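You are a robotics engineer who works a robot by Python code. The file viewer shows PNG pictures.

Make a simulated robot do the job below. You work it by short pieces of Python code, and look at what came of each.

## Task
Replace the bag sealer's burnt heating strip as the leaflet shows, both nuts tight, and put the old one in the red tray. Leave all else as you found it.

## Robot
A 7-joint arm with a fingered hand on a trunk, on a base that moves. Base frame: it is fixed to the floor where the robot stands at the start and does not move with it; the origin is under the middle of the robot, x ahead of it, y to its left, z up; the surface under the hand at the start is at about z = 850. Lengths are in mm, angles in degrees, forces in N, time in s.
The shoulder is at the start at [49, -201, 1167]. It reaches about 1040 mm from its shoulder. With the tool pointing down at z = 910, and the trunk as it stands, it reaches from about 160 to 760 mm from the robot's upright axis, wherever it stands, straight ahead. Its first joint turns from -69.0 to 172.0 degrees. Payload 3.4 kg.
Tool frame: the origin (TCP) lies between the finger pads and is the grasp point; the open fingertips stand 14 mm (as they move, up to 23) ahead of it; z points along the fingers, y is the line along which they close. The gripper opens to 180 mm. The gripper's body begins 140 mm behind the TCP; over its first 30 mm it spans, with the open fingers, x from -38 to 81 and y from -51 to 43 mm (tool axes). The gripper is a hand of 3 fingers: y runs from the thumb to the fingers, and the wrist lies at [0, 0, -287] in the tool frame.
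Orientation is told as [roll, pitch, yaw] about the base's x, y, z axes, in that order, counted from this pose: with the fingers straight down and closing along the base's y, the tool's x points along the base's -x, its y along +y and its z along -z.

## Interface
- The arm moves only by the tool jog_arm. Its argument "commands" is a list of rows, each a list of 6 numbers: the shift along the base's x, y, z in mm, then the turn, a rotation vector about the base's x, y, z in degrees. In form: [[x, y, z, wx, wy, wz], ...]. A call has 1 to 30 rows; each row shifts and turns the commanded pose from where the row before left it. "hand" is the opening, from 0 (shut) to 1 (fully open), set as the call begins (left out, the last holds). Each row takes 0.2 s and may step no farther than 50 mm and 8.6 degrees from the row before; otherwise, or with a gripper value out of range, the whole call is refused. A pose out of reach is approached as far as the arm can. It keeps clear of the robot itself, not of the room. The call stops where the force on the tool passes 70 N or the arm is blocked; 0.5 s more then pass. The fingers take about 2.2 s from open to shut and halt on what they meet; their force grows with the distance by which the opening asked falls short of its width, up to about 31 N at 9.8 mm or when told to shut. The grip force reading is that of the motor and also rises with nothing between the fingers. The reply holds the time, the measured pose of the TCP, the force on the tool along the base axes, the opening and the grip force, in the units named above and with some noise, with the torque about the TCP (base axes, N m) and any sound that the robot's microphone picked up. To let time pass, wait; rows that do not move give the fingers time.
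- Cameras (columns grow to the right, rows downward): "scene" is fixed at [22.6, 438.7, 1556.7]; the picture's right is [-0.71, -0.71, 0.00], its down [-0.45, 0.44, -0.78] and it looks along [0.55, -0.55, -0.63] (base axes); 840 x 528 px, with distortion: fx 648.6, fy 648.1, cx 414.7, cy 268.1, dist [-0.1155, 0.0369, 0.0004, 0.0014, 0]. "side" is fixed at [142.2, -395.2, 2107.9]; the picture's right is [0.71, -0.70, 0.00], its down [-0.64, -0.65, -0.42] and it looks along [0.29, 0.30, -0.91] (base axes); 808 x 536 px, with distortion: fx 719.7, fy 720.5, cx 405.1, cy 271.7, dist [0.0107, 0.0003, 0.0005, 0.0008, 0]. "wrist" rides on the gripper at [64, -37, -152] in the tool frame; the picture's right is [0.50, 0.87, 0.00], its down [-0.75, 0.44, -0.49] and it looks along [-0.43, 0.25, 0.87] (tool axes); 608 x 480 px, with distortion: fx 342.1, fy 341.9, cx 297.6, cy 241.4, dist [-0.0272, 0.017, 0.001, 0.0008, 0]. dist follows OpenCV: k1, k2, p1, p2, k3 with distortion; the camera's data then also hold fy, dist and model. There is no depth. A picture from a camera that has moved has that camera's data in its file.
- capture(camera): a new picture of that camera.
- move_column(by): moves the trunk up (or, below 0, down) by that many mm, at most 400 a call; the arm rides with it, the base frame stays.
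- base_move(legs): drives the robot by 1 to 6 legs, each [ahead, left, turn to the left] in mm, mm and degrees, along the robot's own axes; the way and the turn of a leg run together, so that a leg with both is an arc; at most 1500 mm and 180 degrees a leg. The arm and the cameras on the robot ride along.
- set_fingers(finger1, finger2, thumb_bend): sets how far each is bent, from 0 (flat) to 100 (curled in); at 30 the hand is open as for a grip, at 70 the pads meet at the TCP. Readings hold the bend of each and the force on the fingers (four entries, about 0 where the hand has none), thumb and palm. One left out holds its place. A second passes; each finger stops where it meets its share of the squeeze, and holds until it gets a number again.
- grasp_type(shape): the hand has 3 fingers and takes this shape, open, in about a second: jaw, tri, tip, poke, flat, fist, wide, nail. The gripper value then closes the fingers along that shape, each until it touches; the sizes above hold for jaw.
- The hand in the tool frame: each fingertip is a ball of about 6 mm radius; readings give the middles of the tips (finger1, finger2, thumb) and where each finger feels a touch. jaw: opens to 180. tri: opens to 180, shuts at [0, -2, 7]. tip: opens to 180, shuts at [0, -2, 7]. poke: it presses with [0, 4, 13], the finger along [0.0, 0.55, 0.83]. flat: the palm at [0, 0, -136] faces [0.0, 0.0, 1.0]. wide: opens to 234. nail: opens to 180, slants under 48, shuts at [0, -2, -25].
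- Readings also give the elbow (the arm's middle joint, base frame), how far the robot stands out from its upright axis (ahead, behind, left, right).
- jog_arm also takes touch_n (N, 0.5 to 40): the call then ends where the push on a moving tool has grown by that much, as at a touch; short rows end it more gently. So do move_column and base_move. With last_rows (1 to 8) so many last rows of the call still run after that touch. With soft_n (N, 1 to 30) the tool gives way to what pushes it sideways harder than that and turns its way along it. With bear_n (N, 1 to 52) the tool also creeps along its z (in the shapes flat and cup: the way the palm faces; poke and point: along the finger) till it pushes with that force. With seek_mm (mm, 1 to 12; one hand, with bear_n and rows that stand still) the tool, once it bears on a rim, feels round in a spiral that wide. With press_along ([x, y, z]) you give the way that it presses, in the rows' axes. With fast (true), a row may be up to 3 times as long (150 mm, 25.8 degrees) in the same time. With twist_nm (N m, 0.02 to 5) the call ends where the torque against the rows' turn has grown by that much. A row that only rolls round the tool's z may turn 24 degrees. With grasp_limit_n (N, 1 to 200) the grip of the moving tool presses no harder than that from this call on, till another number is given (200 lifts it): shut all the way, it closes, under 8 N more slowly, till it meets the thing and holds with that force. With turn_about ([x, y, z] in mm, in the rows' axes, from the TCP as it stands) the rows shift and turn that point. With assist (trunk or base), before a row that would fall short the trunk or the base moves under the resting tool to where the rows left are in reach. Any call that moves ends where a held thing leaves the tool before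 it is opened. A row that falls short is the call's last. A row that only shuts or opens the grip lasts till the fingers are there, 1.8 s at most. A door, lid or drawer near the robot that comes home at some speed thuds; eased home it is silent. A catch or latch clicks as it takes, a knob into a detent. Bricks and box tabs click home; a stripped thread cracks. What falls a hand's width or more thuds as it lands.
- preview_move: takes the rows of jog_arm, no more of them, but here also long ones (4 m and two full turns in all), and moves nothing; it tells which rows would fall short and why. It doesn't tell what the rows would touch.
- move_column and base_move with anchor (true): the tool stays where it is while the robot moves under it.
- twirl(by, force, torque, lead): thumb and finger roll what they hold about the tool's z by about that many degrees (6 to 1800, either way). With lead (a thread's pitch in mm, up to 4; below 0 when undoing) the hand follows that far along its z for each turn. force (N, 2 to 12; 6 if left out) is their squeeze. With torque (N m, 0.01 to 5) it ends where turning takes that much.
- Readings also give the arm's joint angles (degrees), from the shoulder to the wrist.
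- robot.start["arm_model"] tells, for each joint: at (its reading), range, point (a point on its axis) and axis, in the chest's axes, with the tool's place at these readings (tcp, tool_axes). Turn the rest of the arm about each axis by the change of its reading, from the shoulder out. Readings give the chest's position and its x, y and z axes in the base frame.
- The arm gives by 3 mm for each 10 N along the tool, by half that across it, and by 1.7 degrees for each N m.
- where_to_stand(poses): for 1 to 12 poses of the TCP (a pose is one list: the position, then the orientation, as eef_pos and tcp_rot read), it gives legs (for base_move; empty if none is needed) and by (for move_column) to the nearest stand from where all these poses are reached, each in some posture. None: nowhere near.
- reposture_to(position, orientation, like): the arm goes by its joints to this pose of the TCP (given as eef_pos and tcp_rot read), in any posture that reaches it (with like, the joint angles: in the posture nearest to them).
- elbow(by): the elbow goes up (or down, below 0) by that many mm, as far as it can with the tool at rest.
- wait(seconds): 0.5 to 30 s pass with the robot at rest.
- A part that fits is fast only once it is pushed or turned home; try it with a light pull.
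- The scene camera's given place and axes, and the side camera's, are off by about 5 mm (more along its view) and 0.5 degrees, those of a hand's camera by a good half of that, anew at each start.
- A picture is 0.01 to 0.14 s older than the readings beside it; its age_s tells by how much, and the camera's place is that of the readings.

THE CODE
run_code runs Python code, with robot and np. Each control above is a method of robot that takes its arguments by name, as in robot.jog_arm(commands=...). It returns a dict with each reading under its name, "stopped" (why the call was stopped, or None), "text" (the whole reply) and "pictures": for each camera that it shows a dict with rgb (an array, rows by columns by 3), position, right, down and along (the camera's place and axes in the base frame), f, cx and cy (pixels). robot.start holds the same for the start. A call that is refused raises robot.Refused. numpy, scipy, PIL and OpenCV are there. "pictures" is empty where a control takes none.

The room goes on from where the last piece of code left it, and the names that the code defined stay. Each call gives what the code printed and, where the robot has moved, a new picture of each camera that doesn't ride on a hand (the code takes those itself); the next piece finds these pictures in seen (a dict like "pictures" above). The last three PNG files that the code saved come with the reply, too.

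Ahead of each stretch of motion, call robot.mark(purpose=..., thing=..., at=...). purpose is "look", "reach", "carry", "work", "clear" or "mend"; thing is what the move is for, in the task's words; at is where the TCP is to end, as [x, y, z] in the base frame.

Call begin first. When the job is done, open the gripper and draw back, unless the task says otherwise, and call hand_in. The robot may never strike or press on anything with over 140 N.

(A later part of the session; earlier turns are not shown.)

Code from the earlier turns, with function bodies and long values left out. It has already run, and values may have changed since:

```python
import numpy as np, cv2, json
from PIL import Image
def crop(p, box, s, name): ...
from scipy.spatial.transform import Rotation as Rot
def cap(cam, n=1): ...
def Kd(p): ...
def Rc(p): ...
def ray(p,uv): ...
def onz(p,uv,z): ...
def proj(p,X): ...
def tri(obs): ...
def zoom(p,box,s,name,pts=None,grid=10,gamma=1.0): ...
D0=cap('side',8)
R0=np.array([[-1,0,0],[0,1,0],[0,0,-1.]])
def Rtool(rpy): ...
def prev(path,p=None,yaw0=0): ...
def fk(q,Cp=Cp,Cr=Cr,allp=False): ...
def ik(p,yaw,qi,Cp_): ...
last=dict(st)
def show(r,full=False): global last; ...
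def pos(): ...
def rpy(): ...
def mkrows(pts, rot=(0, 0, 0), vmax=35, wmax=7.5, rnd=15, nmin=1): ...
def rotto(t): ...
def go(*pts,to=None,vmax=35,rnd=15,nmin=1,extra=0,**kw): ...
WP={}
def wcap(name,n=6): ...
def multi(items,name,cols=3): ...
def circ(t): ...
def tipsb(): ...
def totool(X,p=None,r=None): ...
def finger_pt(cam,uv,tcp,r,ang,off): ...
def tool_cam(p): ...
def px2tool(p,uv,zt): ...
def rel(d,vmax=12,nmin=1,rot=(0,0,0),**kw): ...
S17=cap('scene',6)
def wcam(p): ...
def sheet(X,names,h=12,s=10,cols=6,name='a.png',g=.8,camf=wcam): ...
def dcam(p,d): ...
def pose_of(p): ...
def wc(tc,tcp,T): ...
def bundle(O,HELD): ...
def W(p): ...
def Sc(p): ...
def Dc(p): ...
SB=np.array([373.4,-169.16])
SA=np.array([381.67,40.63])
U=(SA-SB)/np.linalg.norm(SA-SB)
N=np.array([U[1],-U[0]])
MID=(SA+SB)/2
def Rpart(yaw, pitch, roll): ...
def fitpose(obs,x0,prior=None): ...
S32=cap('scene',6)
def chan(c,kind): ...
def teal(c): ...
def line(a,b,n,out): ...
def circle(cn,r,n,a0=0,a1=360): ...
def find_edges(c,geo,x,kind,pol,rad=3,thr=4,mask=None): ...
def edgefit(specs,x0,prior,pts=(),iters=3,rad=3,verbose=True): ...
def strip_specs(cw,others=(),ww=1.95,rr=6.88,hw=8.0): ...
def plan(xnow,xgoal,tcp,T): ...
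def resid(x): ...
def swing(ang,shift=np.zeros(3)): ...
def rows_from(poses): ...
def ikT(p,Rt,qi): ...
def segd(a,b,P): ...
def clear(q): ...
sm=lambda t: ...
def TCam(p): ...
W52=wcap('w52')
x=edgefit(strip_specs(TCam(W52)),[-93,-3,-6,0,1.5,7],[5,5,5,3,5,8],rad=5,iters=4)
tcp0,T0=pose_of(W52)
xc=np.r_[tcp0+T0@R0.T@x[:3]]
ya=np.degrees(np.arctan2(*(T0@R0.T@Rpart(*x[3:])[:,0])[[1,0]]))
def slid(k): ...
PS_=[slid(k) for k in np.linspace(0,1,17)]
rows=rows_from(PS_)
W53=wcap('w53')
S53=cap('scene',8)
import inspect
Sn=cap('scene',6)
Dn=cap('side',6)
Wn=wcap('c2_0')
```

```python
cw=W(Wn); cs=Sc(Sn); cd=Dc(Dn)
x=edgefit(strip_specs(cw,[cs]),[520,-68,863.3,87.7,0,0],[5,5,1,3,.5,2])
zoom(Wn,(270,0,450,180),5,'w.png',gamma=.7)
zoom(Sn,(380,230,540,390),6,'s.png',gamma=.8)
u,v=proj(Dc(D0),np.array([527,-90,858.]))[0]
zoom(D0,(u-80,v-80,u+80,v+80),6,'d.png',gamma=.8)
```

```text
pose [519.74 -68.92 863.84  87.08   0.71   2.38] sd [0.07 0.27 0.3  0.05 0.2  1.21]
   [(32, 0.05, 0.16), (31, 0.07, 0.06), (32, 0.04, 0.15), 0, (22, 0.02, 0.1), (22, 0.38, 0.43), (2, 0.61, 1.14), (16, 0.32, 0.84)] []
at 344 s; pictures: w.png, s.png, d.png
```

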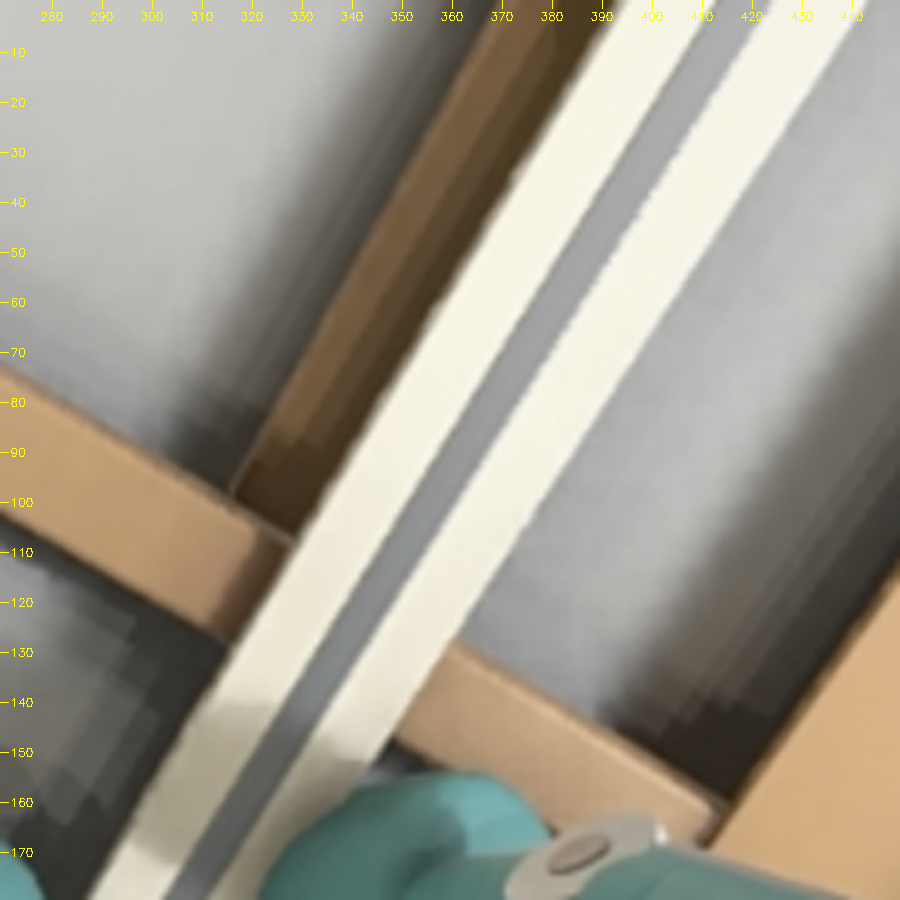

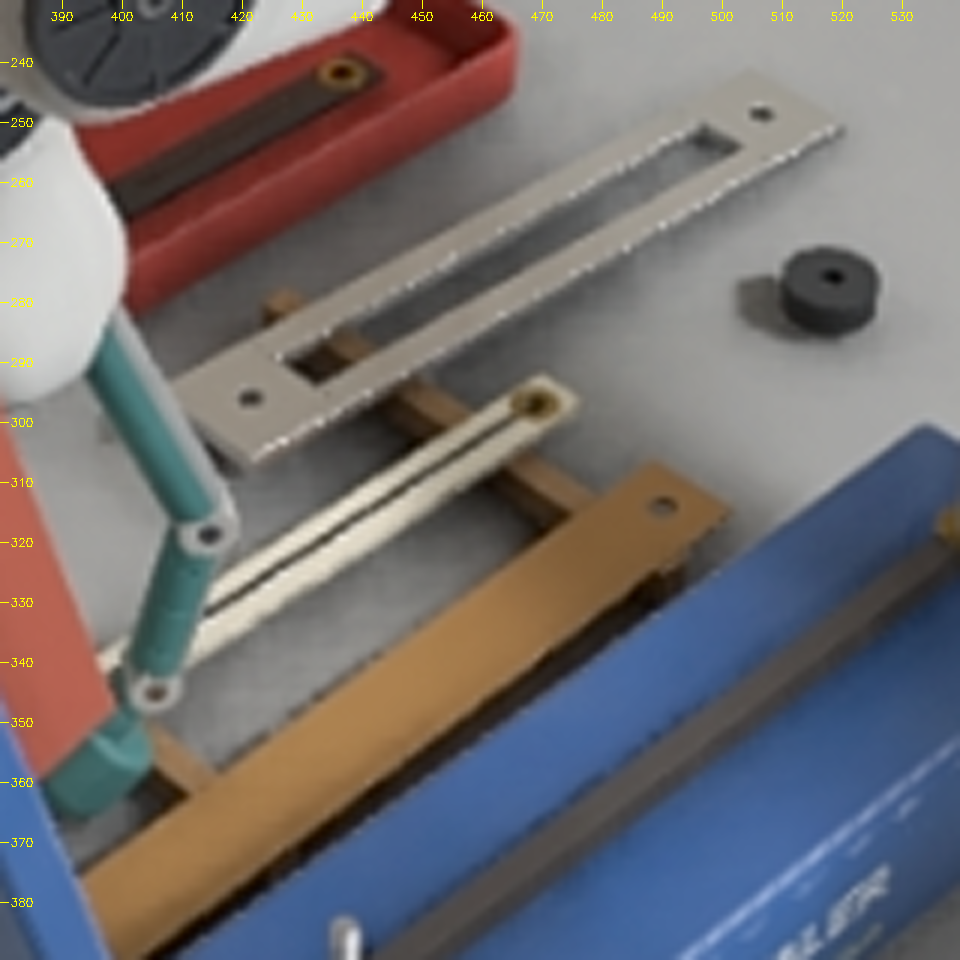

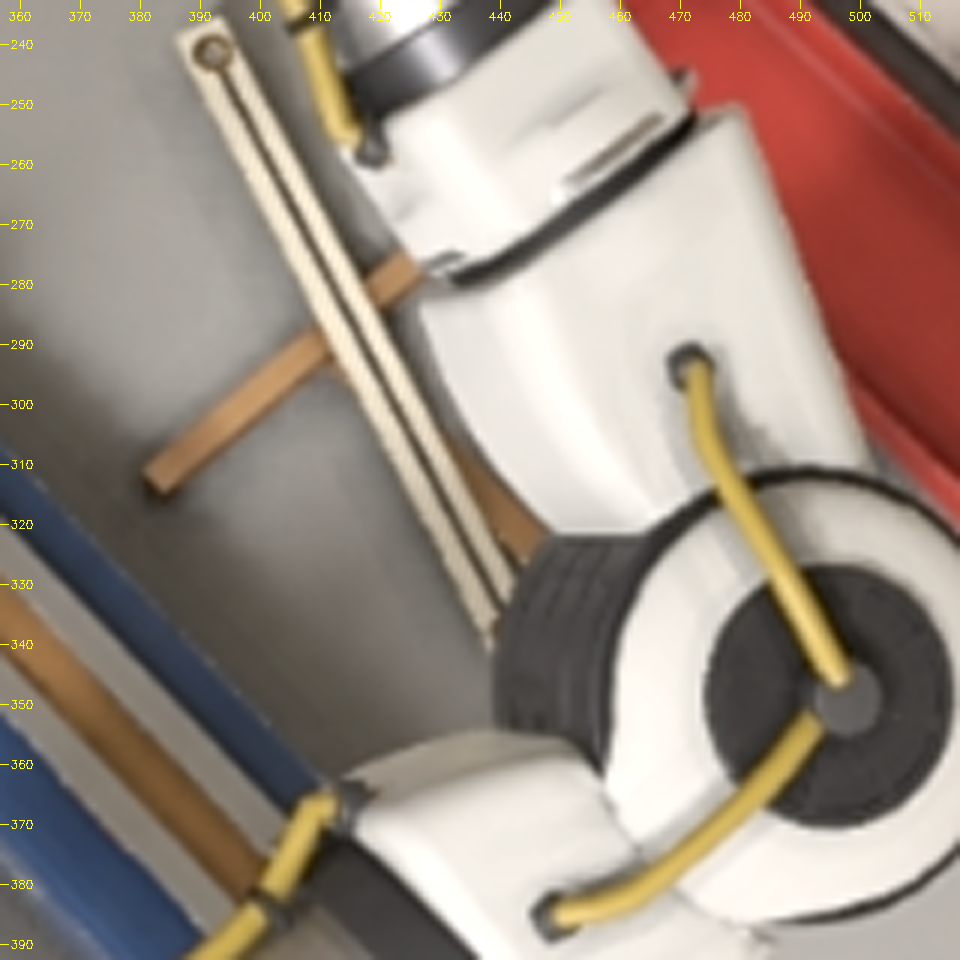

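```python
tgt=np.array([519.8-4.4,-69+0.2,882.])
robot.mark(purpose='mend',thing='new heating strip',at=[515.4,-68.8,869.4])
show(robot.set_fingers(finger1=63,finger2=63,thumb_bend=62.6))
p=pos()
go(p+[-1.0,0,20],[tgt[0],tgt[1]+8,890],tgt,to=[0,0,87.3],vmax=25,rnd=12,extra=1)
Wn=wcap('c2_1'); Sn=cap('scene',6)
cw=W(Wn); cs=Sc(Sn)
x=edgefit(strip_specs(cw,[cs]),[519.8,-69,863.3,87.3,0,0],[5,5,1,3,.5,1])
Image.fromarray(Wn['rgb']).save('w.png')
```

```text
t 345.5 pos [522.1, 23.6, 869.7] rot [0.4, 0.0, 87.1] F [-0.4, 0.2, 0.7] T [0.04, -0.02, 0.0] w 25.2 g 0.0 stopped None
   tips [[18.0, 11.0, 8.3], [-18.8, 10.8, 6.9], [0.3, -24.5, 6.5]] ff [0.0, 0.0, 0.0, 0.0, 0.1, 0.0]
   >> mean force: [0.07, 0.09, 0.29]
t 347.4 pos [514.1, -67.7, 883.1] rot [0.0, -0.1, 87.0] F [0.7, 1.2, -0.1] T [0.0, -0.02, -0.01] w 25.6 g 0.0 stopped None
   tips [[19.7, 11.2, 8.7], [-18.8, 10.8, 6.9], [0.3, -24.5, 6.5]] ff [0.0, 0.1, 0.0, 0.1, 0.0, 0.1]
   >> joints allow a turn about the tool's z of: [280.0, -60.0]
pose [519.34 -69.6  864.99  86.5    0.32   0.01] sd [0.03 0.24 0.16 0.03 0.12 0.68]
   [(60, 0.07, 0.13), (60, 0.09, 0.06), (36, 0.19, 0.17), 0, (39, 0.05, 0.11), (49, 0.04, 0.33), (6, 0.09, 0.22), (15, 0.03, 0.25)] []
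at 347 s; pictures: scene, side, w.png
```

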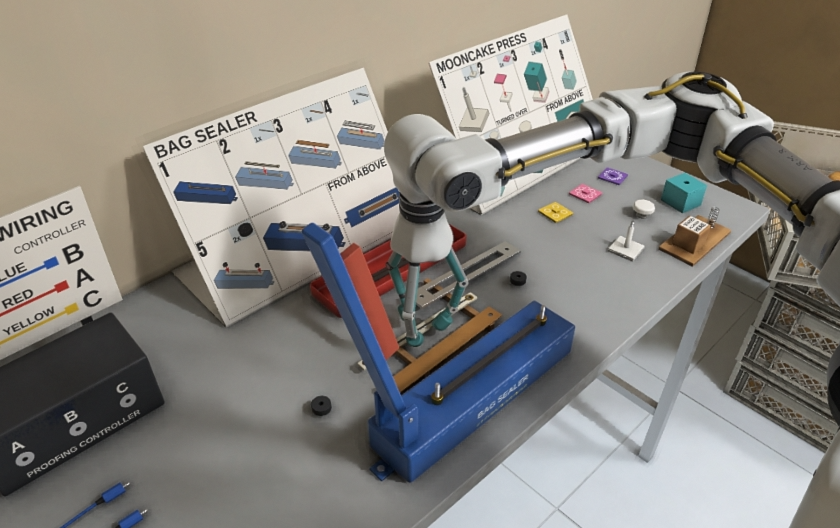

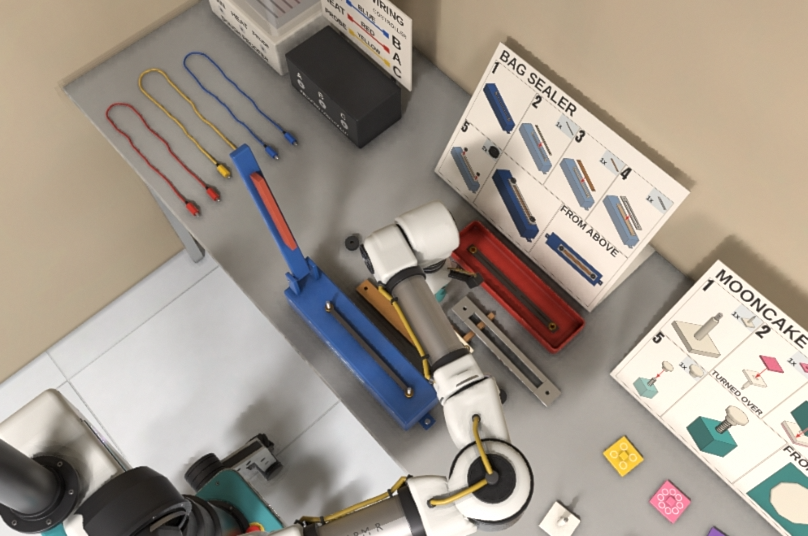

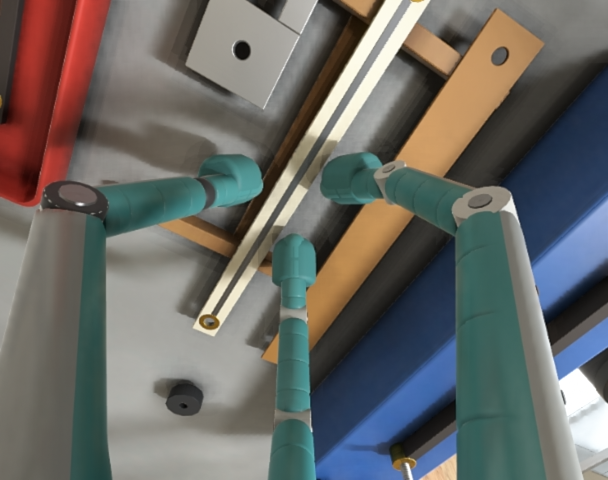

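```python
def relfit(p,specf,xw,prior=(4,4,3,3,1,1),**kw):
    tcp,T=pose_of(p)
    Rr=R0@T.T   # base -> hand-level frame
    x0=np.r_[Rr@(np.array(xw[:3])-tcp),Rot.from_matrix(Rr@Rpart(*xw[3:])).as_euler('ZYX',degrees=True)]
    return edgefit(specf(TCam(p)),x0,prior,**kw)
xr=relfit(Wn,strip_specs,x)
print(pose_of(Wn))
for k in ['w52','w53','c2_0']:
    print(k,WP[k]['tcp'],WP[k]['rpy'])
xr0=relfit(WP['c2_0'],strip_specs,[519.74,-68.92,863.84,87.08,0.71,0])
print(R0)
```

```text
pose [  1.79  -5.07 -20.73  -0.45   0.74   0.75] sd [0.24 0.09 0.51 0.07 0.39 0.77]
   [(60, 0.04, 0.14), (60, 0.04, 0.07), (36, 0.04, 0.14), (1, -0.0, 0.0), (38, -0.13, 0.11), (50, -0.1, 0.37)] []
(array([513.97, -67.99, 883.33]), array([[-0.05, -1.  , -0.  ],
       [-1.  ,  0.05,  0.  ],
       [-0.  ,  0.  , -1.  ]]))
w52 [508.7  60.6 869.4] [-0.1  0.  77.1]
w53 [522.   23.8 869.8] [ 0.4  0.  87.1]
c2_0 [522.   23.8 869.8] [ 0.4  0.  87.1]
pose [-92.36  -2.76  -7.33  -0.01   0.68   1.24] sd [0.35 0.27 1.31 0.12 0.55 1.24]
   [(32, 0.03, 0.12), (32, 0.06, 0.05), (32, 0.0, 0.16), 0, (22, -0.14, 0.08), (22, 0.24, 0.42)] []
[[-1.  0.  0.]
 [ 0.  1.  0.]
 [ 0.  0. -1.]]
at 347 s; pictures: none, as the robot has not moved
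```

```python
robot.mark(purpose='reach',thing='new heating strip',at=[515.2,-66.5,869.8])
rel(1.5*U+1.0*N+[0,0,-13.2],vmax=6,rot=(0,0,-0.4))
Wn=wcap('c2_2')
xr=relfit(Wn,strip_specs,[519.4,-67,863.3,86.6,0,0])
Image.fromarray(Wn['rgb']).save('w.png')
```

```text
Traceback (most recent call last):
  File "code76", line 2, in <module>
    rel(1.5*U+1.0*N+[0,0,-13.2],vmax=6,rot=(0,0,-0.4))
        ~~~~~~~~~~~^~~~~~~~~~~~
ValueError: operands could not be broadcast together with shapes (2,) (3,)
at 347 s; pictures: none, as the robot has not moved
```

```python
U3=np.r_[U,0]; N3=np.r_[N,0]; Z3=np.array([0,0,1.])
print(U3,N3,MID,SA,SB)
rel(1.5*U3+1.0*N3-13.2*Z3,vmax=6,rot=(0,0,-0.4))
Wn=wcap('c2_2')
xr=relfit(Wn,strip_specs,[519.4,-67,863.3,86.6,0,0])
Image.fromarray(Wn['rgb']).save('w.png')
```

```text
[0.04 1.   0.  ] [ 1.   -0.04  0.  ] [377.53 -64.27] [381.67  40.63] [ 373.4  -169.16]
t 348.5 pos [516.4, -66.0, 869.6] rot [0.0, 0.0, 87.0] F [0.4, 0.4, -0.5] T [0.01, -0.01, -0.03] w 25.6 g 0.1 stopped None
   tips [[19.7, 11.2, 8.7], [-18.8, 10.8, 6.9], [0.3, -24.5, 6.5]] ff [0.0, 0.0, 0.0, 0.0, 0.0, 0.0]
   >> joints allow a turn about the tool's z of: [280.0, -60.0]
pose [ 0.53 -4.   -8.02 -0.41  0.49  0.51] sd [0.76 0.18 0.92 0.07 0.36 0.69]
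   [(60, 0.03, 0.11), (60, 0.04, 0.06), (36, -0.0, 0.13), 0, (38, -0.14, 0.12), (49, -0.09, 0.37)] []
at 348 s; pictures: scene, side, w.png
```

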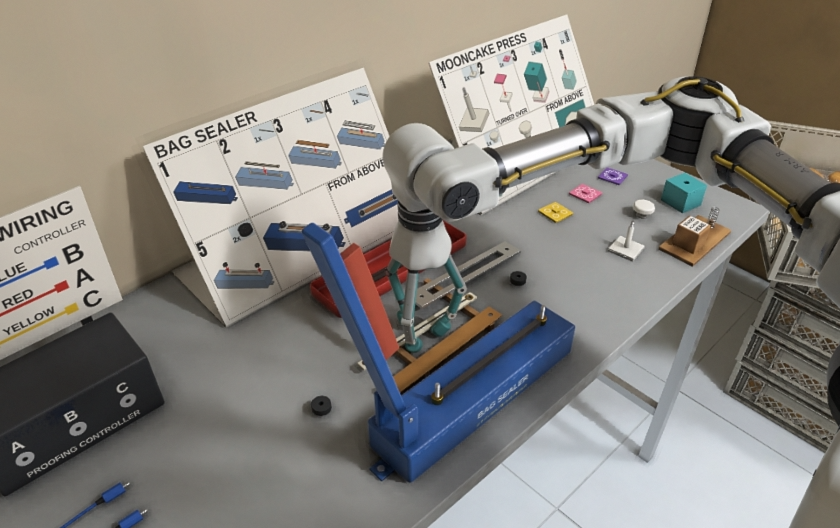

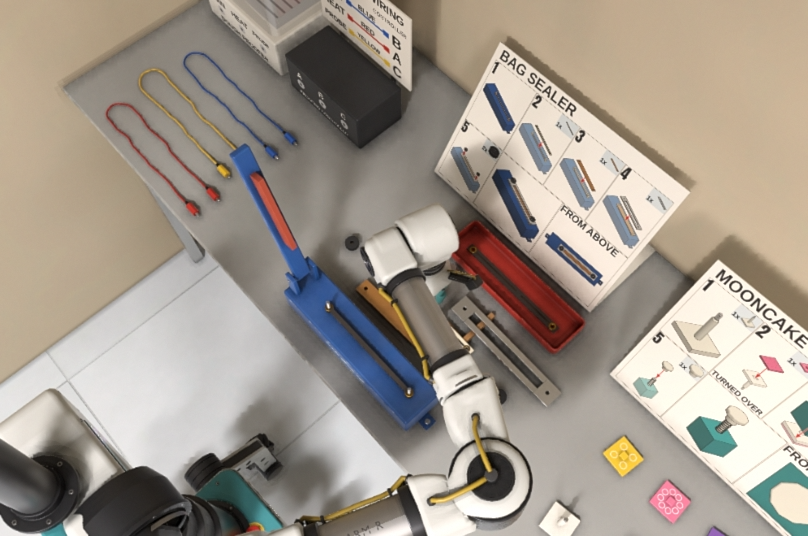

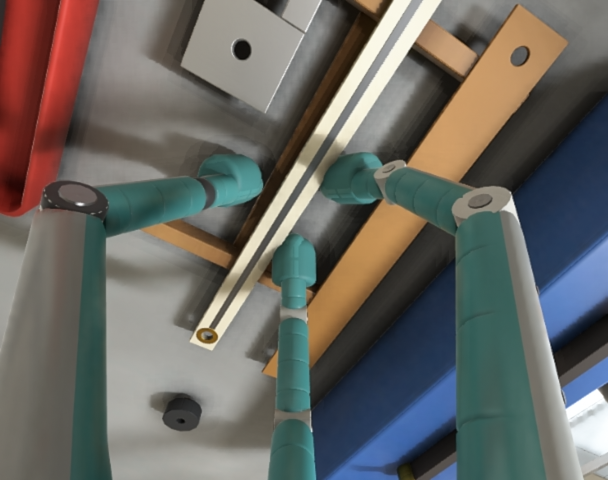

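```python
show(robot.set_fingers(finger1=64,finger2=64,thumb_bend=67.3))
r=show(robot.wait(seconds=0.7)); print(r['touch'] if 'touch' in r else r['text'])
Wn=wcap('c2_3')
xr=relfit(Wn,strip_specs,[519.4,-66,863.3,86.8,0,0])
Image.fromarray(Wn['rgb']).save('w.png')
```

```text
t 349.8 pos [516.5, -66.1, 869.4] rot [0.0, 0.0, 87.0] F [-0.1, 0.5, 0.8] T [0.0, 0.0, -0.02] w 16.2 g 2.1 stopped None
   tips [[17.5, 11.0, 7.0], [-16.6, 11.2, 7.8], [-0.4, -14.9, 8.3]] ff [1.3, 1.1, 0.0, 0.1, 2.4, 0.0]
   >> mean force: [-0.09, 0.03, -0.14]
   >> touch: [[17.3, 6.6, 6.8], [-16.4, 6.5, 6.7], [0.1, -9.9, 8.3]]
t 350.5 pos [516.4, -66.0, 869.3] rot [0.0, 0.0, 87.0] F [0.0, -0.1, 0.5] T [0.01, -0.02, 0.0] w 15.6 g 4.6 stopped None
   tips [[17.4, 11.0, 7.1], [-17.3, 10.2, 8.2], [-0.8, -15.1, 7.0]] ff [2.2, 2.3, 0.0, 0.0, 4.5, 0.0]
   >> mean force: [0.02, 0.07, 0.09]
   >> touch: [[18.5, 6.3, 7.1], [-17.0, 5.6, 7.2], [-0.5, -9.6, 8.3]]
[[18.5, 6.3, 7.1], [-17.0, 5.6, 7.2], [-0.5, -9.6, 8.3]]
pose [ 0.65 -2.72 -7.71 -0.06  0.49 -0.38] sd [0.77 0.19 0.94 0.08 0.36 0.68]
   [(60, -0.02, 0.11), (60, 0.05, 0.09), (36, -0.01, 0.13), 0, (37, -0.11, 0.29), (45, 0.0, 0.5)] []
at 350 s; pictures: scene, side, w.png
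```

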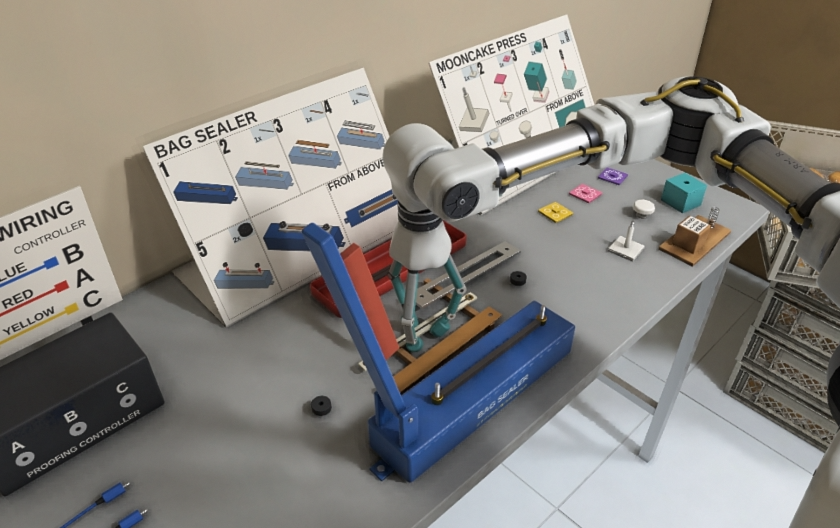

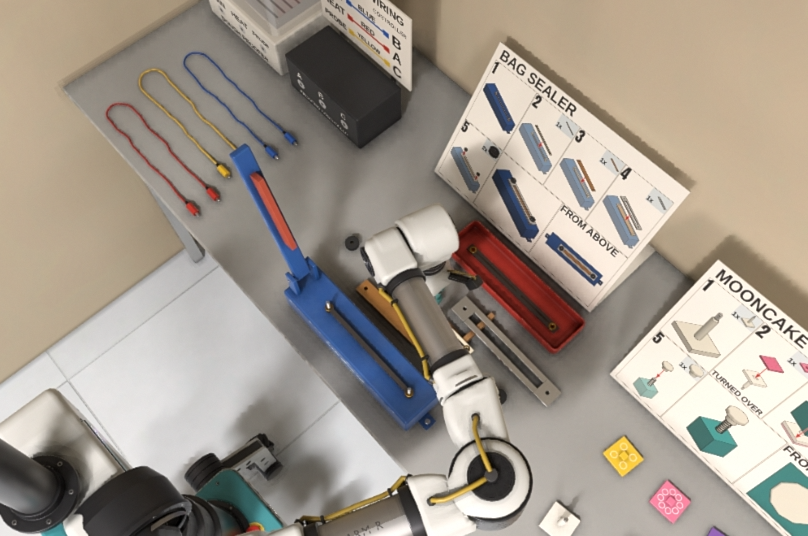

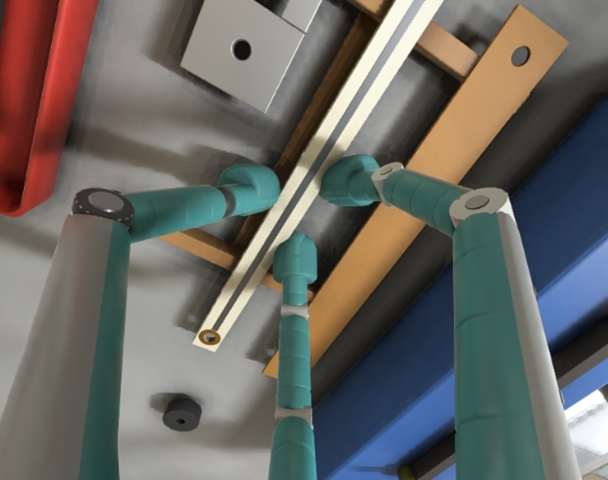

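```python
robot.mark(purpose='carry',thing='new heating strip',at=[374.8,-64.8,927.5])
rel([0,0,22],vmax=7)
Wn=wcap('c2_4')
xr=relfit(Wn,strip_specs,[519.1,-65.5,885.3,86.8,0,0])
Image.fromarray(Wn['rgb']).save('w.png')
```

```text
t 351.8 pos [516.0, -67.2, 891.9] rot [0.0, 0.0, 87.0] F [0.1, -0.5, -0.4] T [-0.01, -0.01, 0.01] w 15.6 g 4.8 stopped None
   tips [[18.2, 10.2, 8.2], [-17.3, 10.2, 8.2], [-0.8, -15.1, 7.0]] ff [2.1, 2.2, 0.1, 0.1, 4.5, 0.1]
   >> touch: [[18.5, 5.8, 7.9], [-16.1, 5.9, 8.0], [0.2, -9.7, 8.4]]
   >> joints allow a turn about the tool's z of: [280.0, -60.0]
pose [ 2.2  -3.15 -5.71 -0.28 -0.29 -2.21] sd [0.48 0.16 0.79 0.14 0.68 1.79]
   [(59, 0.07, 0.1), (59, 0.01, 0.08), (9, 0.23, 0.95), (2, 0.49, 0.96), (33, -0.04, 0.17), (43, 0.54, 0.71)] []
at 352 s; pictures: scene, side, w.png
```

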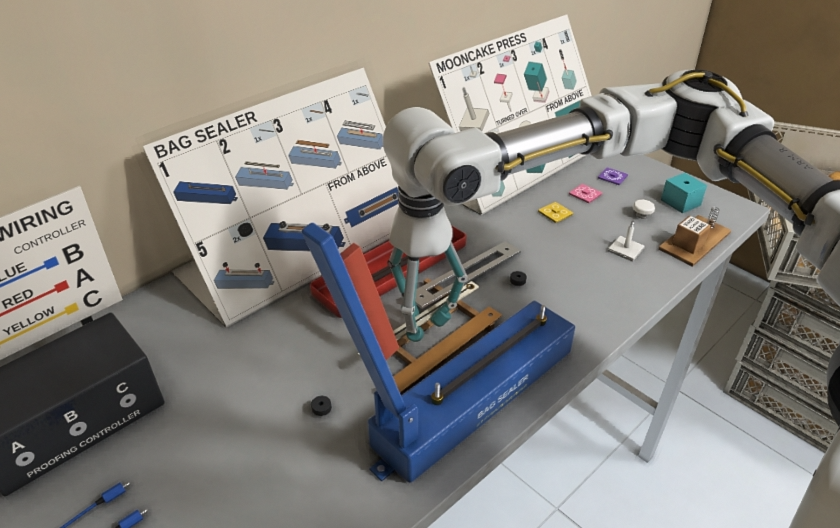

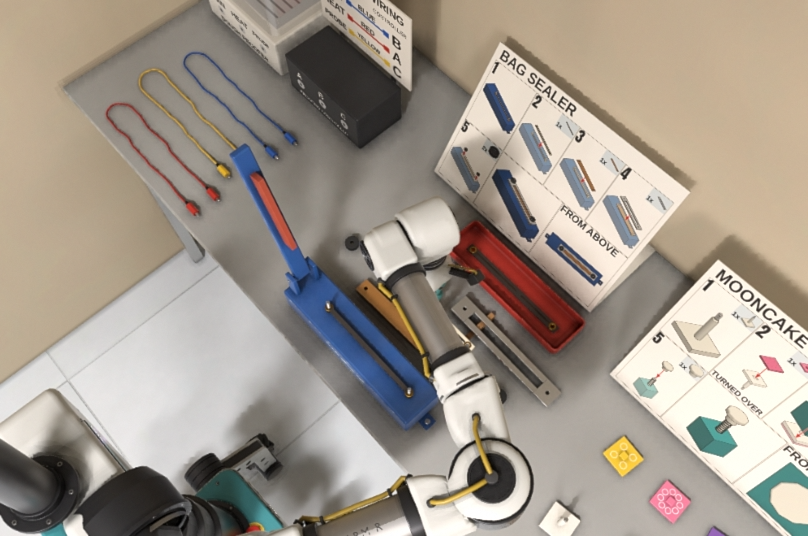

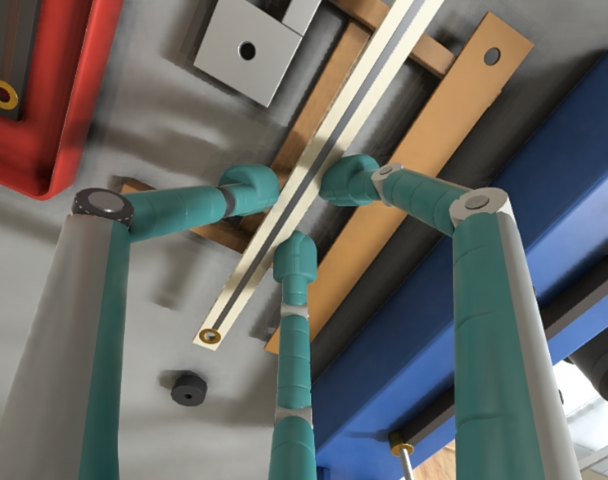

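```python
MID3=np.r_[MID,0]
t=MID3-2.7*N3-0.6*U3
go([500,-66,945],[430,-65,962],[t[0],t[1],957],to=[0,0,87.8],vmax=22,rnd=30,extra=2)
Wn=wcap('c2_5'); Sn=cap('scene',8); Dn=cap('side',8)
xr=edgefit(strip_specs(TCam(Wn)),[0.65,-2.72,-7.7,-0.06,0.0,0],(4,4,3,3,2,1))
Image.fromarray(Wn['rgb']).save('w.png')
zoom(Sn,(400,260,580,420),5,'s.png',gamma=.8)
```

```text
t 354.2 pos [373.7, -63.8, 956.6] rot [-0.4, -0.1, 87.6] F [-0.3, -1.2, -0.6] T [0.02, -0.01, 0.02] w 15.6 g 4.3 stopped None
   tips [[18.2, 10.2, 8.2], [-17.3, 10.2, 8.2], [-0.8, -15.1, 7.0]] ff [2.2, 2.3, 0.1, 0.1, 4.5, 0.0]
   >> mean force: [-0.12, -0.02, -0.11]
   >> touch: [[17.2, 5.8, 7.0], [-17.3, 6.5, 8.0], [0.4, -10.8, 8.0]]
   >> joints allow a turn about the tool's z of: [300.0, -80.0]
pose [ 1.48 -2.71 -8.01  0.02  1.2  -0.07] sd [0.26 0.1  0.49 0.08 0.36 0.63]
   [(60, -0.03, 0.14), (60, 0.02, 0.08), (36, -0.04, 0.12), (4, -0.67, 1.16), (34, -0.15, 0.12), (46, 0.01, 0.74)] []
at 354 s; pictures: scene, side, w.png, s.png
```

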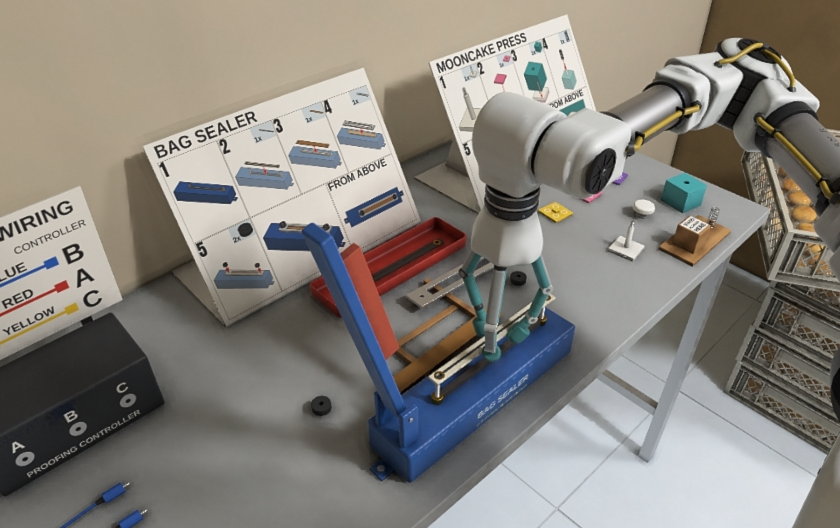

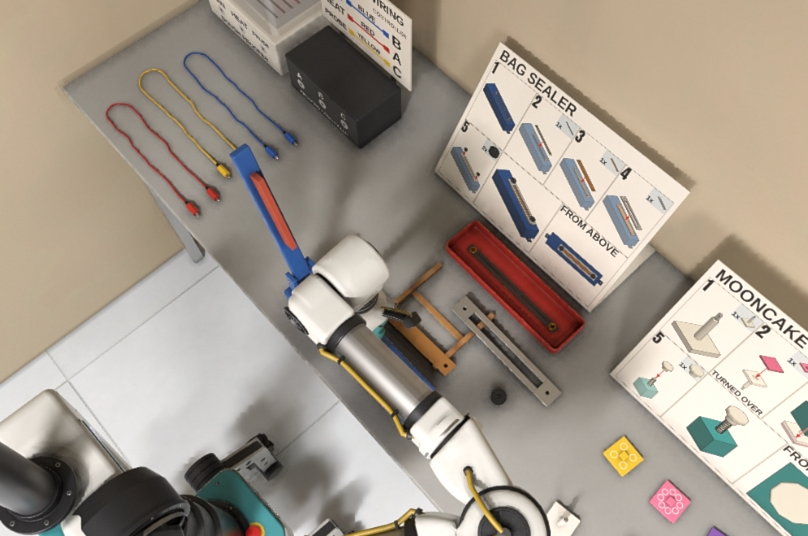

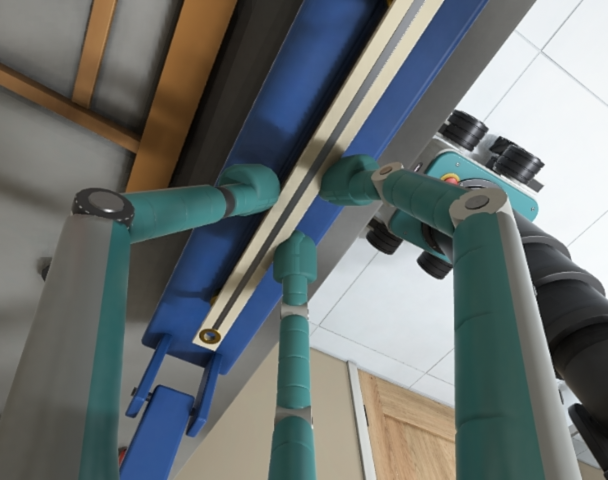

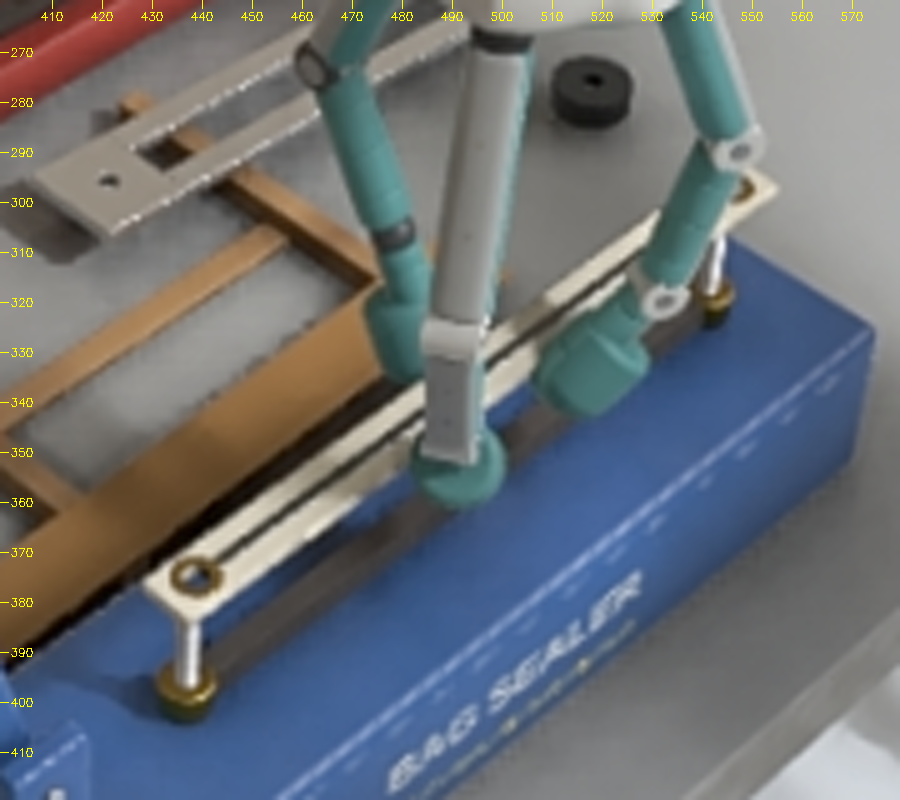

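```python
cw=W(Wn); cs=Sc(Sn)
tcp,T=pose_of(Wn); print(tcp)
x=edgefit(strip_specs(cw,[cs]),[376.5,-63,949.5,87.6,0.3,0],[5,5,3,3,2,1])
R=Rpart(*x[3:]); hA=x[:3]+R@[105,0,0]; hB=x[:3]+R@[-105,0,0]; print(hA,hA[:2]-SA,hB,hB[:2]-SB)
def stackpts(c,S,zs): return [tuple(proj(c,np.r_[S,z])[0]) for z in zs]
uA=proj(cs,np.r_[SA,935])[0]; uB=proj(cs,np.r_[SB,935])[0]; wA=proj(cw,np.r_[SA,935])[0]; wB=proj(cw,np.r_[SB,925])[0]
print(wA,wB)
multi([(Sn,uA.astype(int),25,9,stackpts(cs,SA,[918.3,940.7,hA[2]]),.8),(Sn,uB.astype(int),25,9,stackpts(cs,SB,[918.3,940.7,hB[2]]),.8),(Wn,wA.astype(int),25,9,stackpts(cw,SA,[918.3,940.7,hA[2]]),.7),(Wn,(398,25),25,9,stackpts(cw,SB,[909,918.3]),.7)],'m.png',cols=2)
```

```text
[373.98 -64.2  957.93]
pose [376.76 -62.07 949.54  87.65   1.29  -0.3 ] sd [0.08 0.16 0.38 0.06 0.27 0.65]
   [(60, -0.0, 0.15), (60, 0.01, 0.08), (36, -0.1, 0.12), (3, -0.58, 0.49), (35, -0.14, 0.14), (46, 0.0, 0.71), (7, -0.43, 0.39), 0] []
[381.06  42.81 947.18] [-0.61  2.18] [ 372.45 -166.96  951.9 ] [-0.95  2.2 ]
[213.81 320.59] [406.86  -7.11]
at 354 s; pictures: m.png
```

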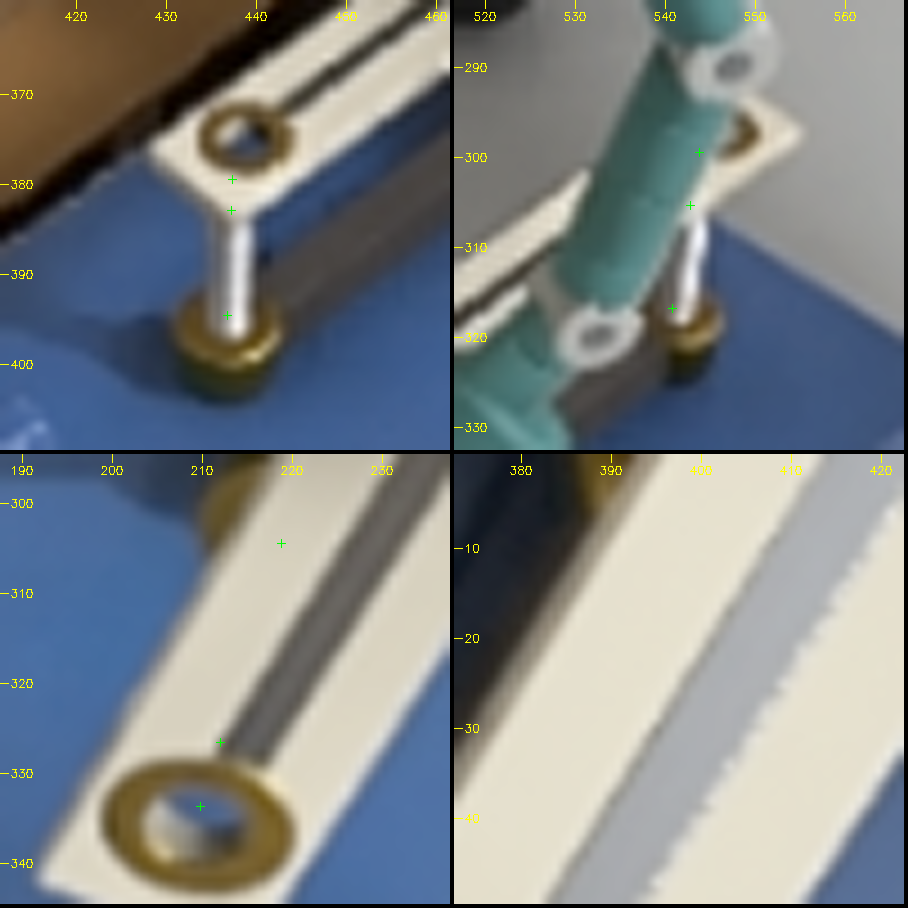

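```python
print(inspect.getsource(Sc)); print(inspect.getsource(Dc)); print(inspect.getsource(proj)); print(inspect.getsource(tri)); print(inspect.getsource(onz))
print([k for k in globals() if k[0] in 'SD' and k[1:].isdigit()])
print(Sn['position'],Sn['along'],S32['position'],S32['along'],S17['position'])
it=[]
for P in [S17,S32,Sn]:
    c=Sc(P)
    it+=[(P,(437,388),20,8,stackpts(c,SA,[918.3,921.3,927.7,940.7]),.8),(P,(543,312),20,8,stackpts(c,SB,[918.3,921.3,927.7,940.7]),.8)]
multi([it[i] for i in (0,2,4,1,3,5)],'m.png',cols=3)
```

```text
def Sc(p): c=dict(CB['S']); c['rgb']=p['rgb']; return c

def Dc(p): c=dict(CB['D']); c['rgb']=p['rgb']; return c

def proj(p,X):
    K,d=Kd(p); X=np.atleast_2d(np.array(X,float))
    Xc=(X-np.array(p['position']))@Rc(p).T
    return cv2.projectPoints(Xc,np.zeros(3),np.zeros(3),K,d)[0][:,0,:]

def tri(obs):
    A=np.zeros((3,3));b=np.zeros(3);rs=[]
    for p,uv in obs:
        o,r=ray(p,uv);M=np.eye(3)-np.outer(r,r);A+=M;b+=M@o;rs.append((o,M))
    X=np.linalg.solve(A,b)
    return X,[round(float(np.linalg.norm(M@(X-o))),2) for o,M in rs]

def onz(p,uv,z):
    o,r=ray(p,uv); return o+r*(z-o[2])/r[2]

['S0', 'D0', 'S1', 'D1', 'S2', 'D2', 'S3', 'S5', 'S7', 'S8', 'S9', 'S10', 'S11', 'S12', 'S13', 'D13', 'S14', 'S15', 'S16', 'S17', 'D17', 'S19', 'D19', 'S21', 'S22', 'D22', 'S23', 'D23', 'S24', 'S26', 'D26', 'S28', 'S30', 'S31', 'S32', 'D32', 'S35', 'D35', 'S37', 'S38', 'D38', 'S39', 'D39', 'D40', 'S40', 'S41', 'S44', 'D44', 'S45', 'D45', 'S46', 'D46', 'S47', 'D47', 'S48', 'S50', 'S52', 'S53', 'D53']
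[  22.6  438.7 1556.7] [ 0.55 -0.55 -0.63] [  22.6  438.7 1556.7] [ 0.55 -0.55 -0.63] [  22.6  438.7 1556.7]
at 354 s; pictures: m.png
```

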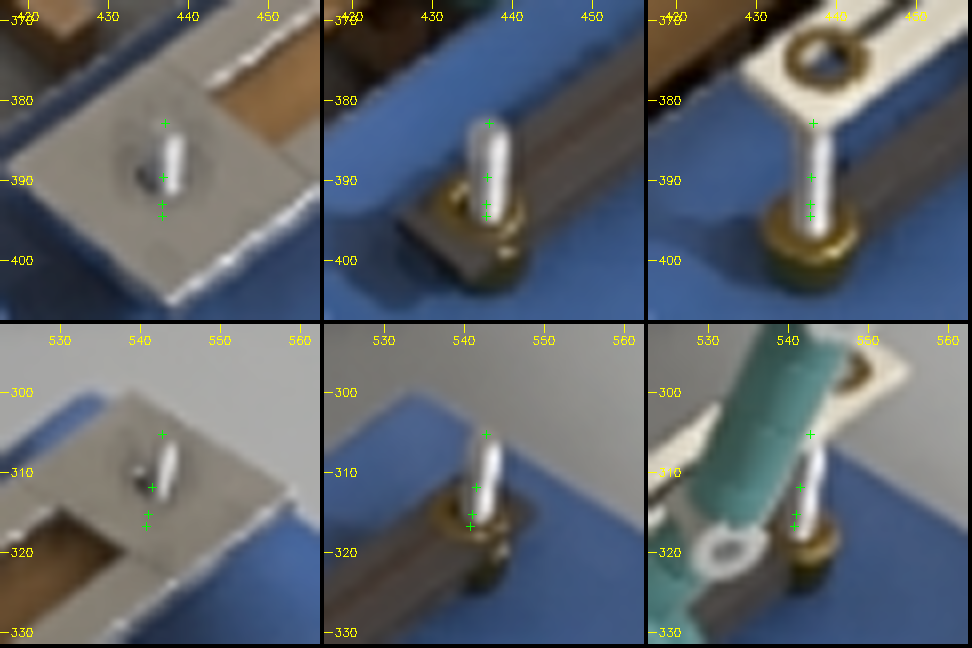

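```python
print(tri([(cw,(209.6,335.7)),(cs,(438.7,374.9))]))
print(onz(cs,(438.7,374.9),950),onz(cs,(438.7,374.9),954),onz(cw,(209.6,335.7),950),onz(cw,(209.6,335.7),954))
x=edgefit(strip_specs(cw,[cs]),[377,-67,951.5,87.6,-0.8,0],[5,5,3,3,2,1],pts=[(cs,(105,0,0),(438.7,374.9),.4),(cw,(105,0,0),(209.6,335.7),.4)])
R=Rpart(*x[3:]); hA=x[:3]+R@[105,0,0]; hB=x[:3]+R@[-105,0,0]; print(hA,hA[:2]-SA,hB,hB[:2]-SB)
def outline(c,x,L=114,Wd=8):
    R=Rpart(*x[3:]); P=[(a*L,b*Wd,0) for a in (1,-1) for b in (1,-1)]+[(105,0,0),(-105,0,0)]+[(a,b*Wd,0) for a in (90,70,-70,-90) for b in (1,-1)]
    return [tuple(u) for u in proj(c,x[:3]+np.array(P,float)@R.T)]
multi([(Sn,(443,378),25,9,outline(cs,x),.8),(Sn,(540,303),25,9,outline(cs,x),.8),(Wn,(214,325),25,9,outline(cw,x),.7),(Wn,(410,25),25,9,outline(cw,x),.7)],'m.png',cols=2)
```

```text
(array([382.2 ,  37.22, 952.29]), [0.36, 0.36])
[383.93  35.78 950.  ] [381.58  38.43 954.  ] [381.55  39.4  950.  ] [382.15  35.19 954.  ]
pose [377.34 -67.53 953.71  87.55   0.76  -2.23] sd [0.08 0.15 0.39 0.05 0.22 0.8 ]
   [(60, 0.03, 0.15), (59, 0.1, 0.07), (36, 0.21, 0.13), 0, (34, 0.07, 0.09), (44, 0.32, 0.77), (16, -0.06, 0.36), (3, -0.08, 0.06)] [array([0.41, 0.34]), array([-0.11,  0.46])]
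[381.82  37.36 952.32] [ 0.15 -3.27] [ 372.87 -172.43  955.1 ] [-0.53 -3.27]
at 354 s; pictures: m.png
```

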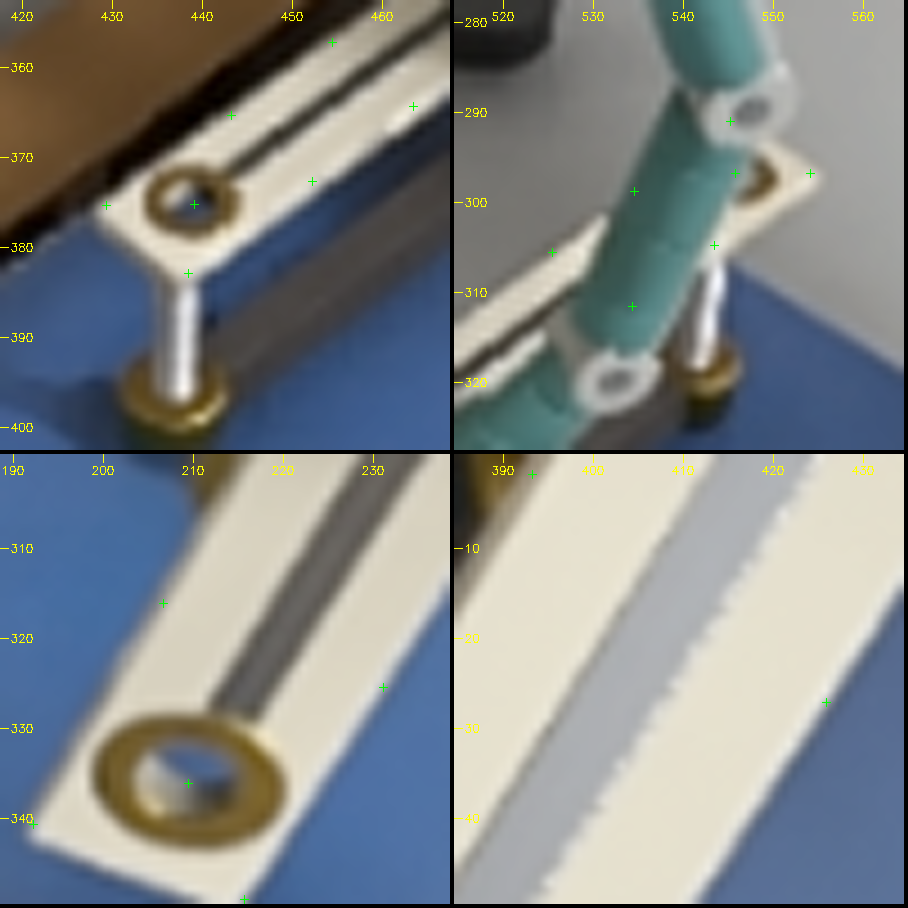

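```python
rel([0.3,2.6,-6.0],vmax=3,rot=(0,0,0.2))
Wn=wcap('c2_6'); Sn=cap('scene',8)
cw=W(Wn); cs=Sc(Sn); print(pose_of(Wn)[0])
x=edgefit(strip_specs(cw,[cs]),[377.6,-64.9,947.7,87.75,0.76,0],[5,5,3,3,2,1])
R=Rpart(*x[3:]); hA=x[:3]+R@[105,0,0]; hB=x[:3]+R@[-105,0,0]; print(hA,hA[:2]-SA,hB,hB[:2]-SB)
multi([(Sn,(440,385),20,11,stackpts(cs,SA,[918.3,940.7,hA[2]]),.8),(Sn,(543,308),20,11,stackpts(cs,SB,[918.3,940.7,hB[2]]),.8),(Wn,(212,328),20,11,stackpts(cw,SA,[918.3,940.7,hA[2]]),.7),(Wn,(398,20),20,11,stackpts(cw,SB,[909,918.3]),.7)],'m.png',cols=2)
```

```text
t 355.4 pos [375.2, -63.0, 950.2] rot [-0.2, -0.1, 87.6] F [-0.1, -0.7, -1.5] T [0.01, 0.02, -0.05] w 15.6 g 4.6 stopped None
   tips [[18.2, 10.2, 8.2], [-17.3, 10.2, 8.2], [-0.8, -15.1, 7.0]] ff [2.2, 2.3, 0.0, 0.0, 4.5, 0.1]
   >> touch: [[18.3, 6.0, 7.1], [-17.4, 5.7, 7.8], [0.0, -10.0, 8.4]]
   >> joints allow a turn about the tool's z of: [300.0, -80.0]
[375.08 -62.89 951.31]
pose [378.39 -65.74 946.79  87.57   0.87  -1.72] sd [0.09 0.14 0.43 0.05 0.24 0.77]
   [(60, 0.03, 0.16), (59, 0.09, 0.08), (36, 0.18, 0.13), 0, (36, 0.06, 0.1), (43, 0.34, 0.77), (16, -0.03, 0.22), (3, -0.14, 0.17)] []
[382.83  39.15 945.2 ] [ 1.16 -1.48] [ 373.94 -170.63  948.39] [ 0.54 -1.47]
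at 355 s; pictures: scene, side, m.png
```

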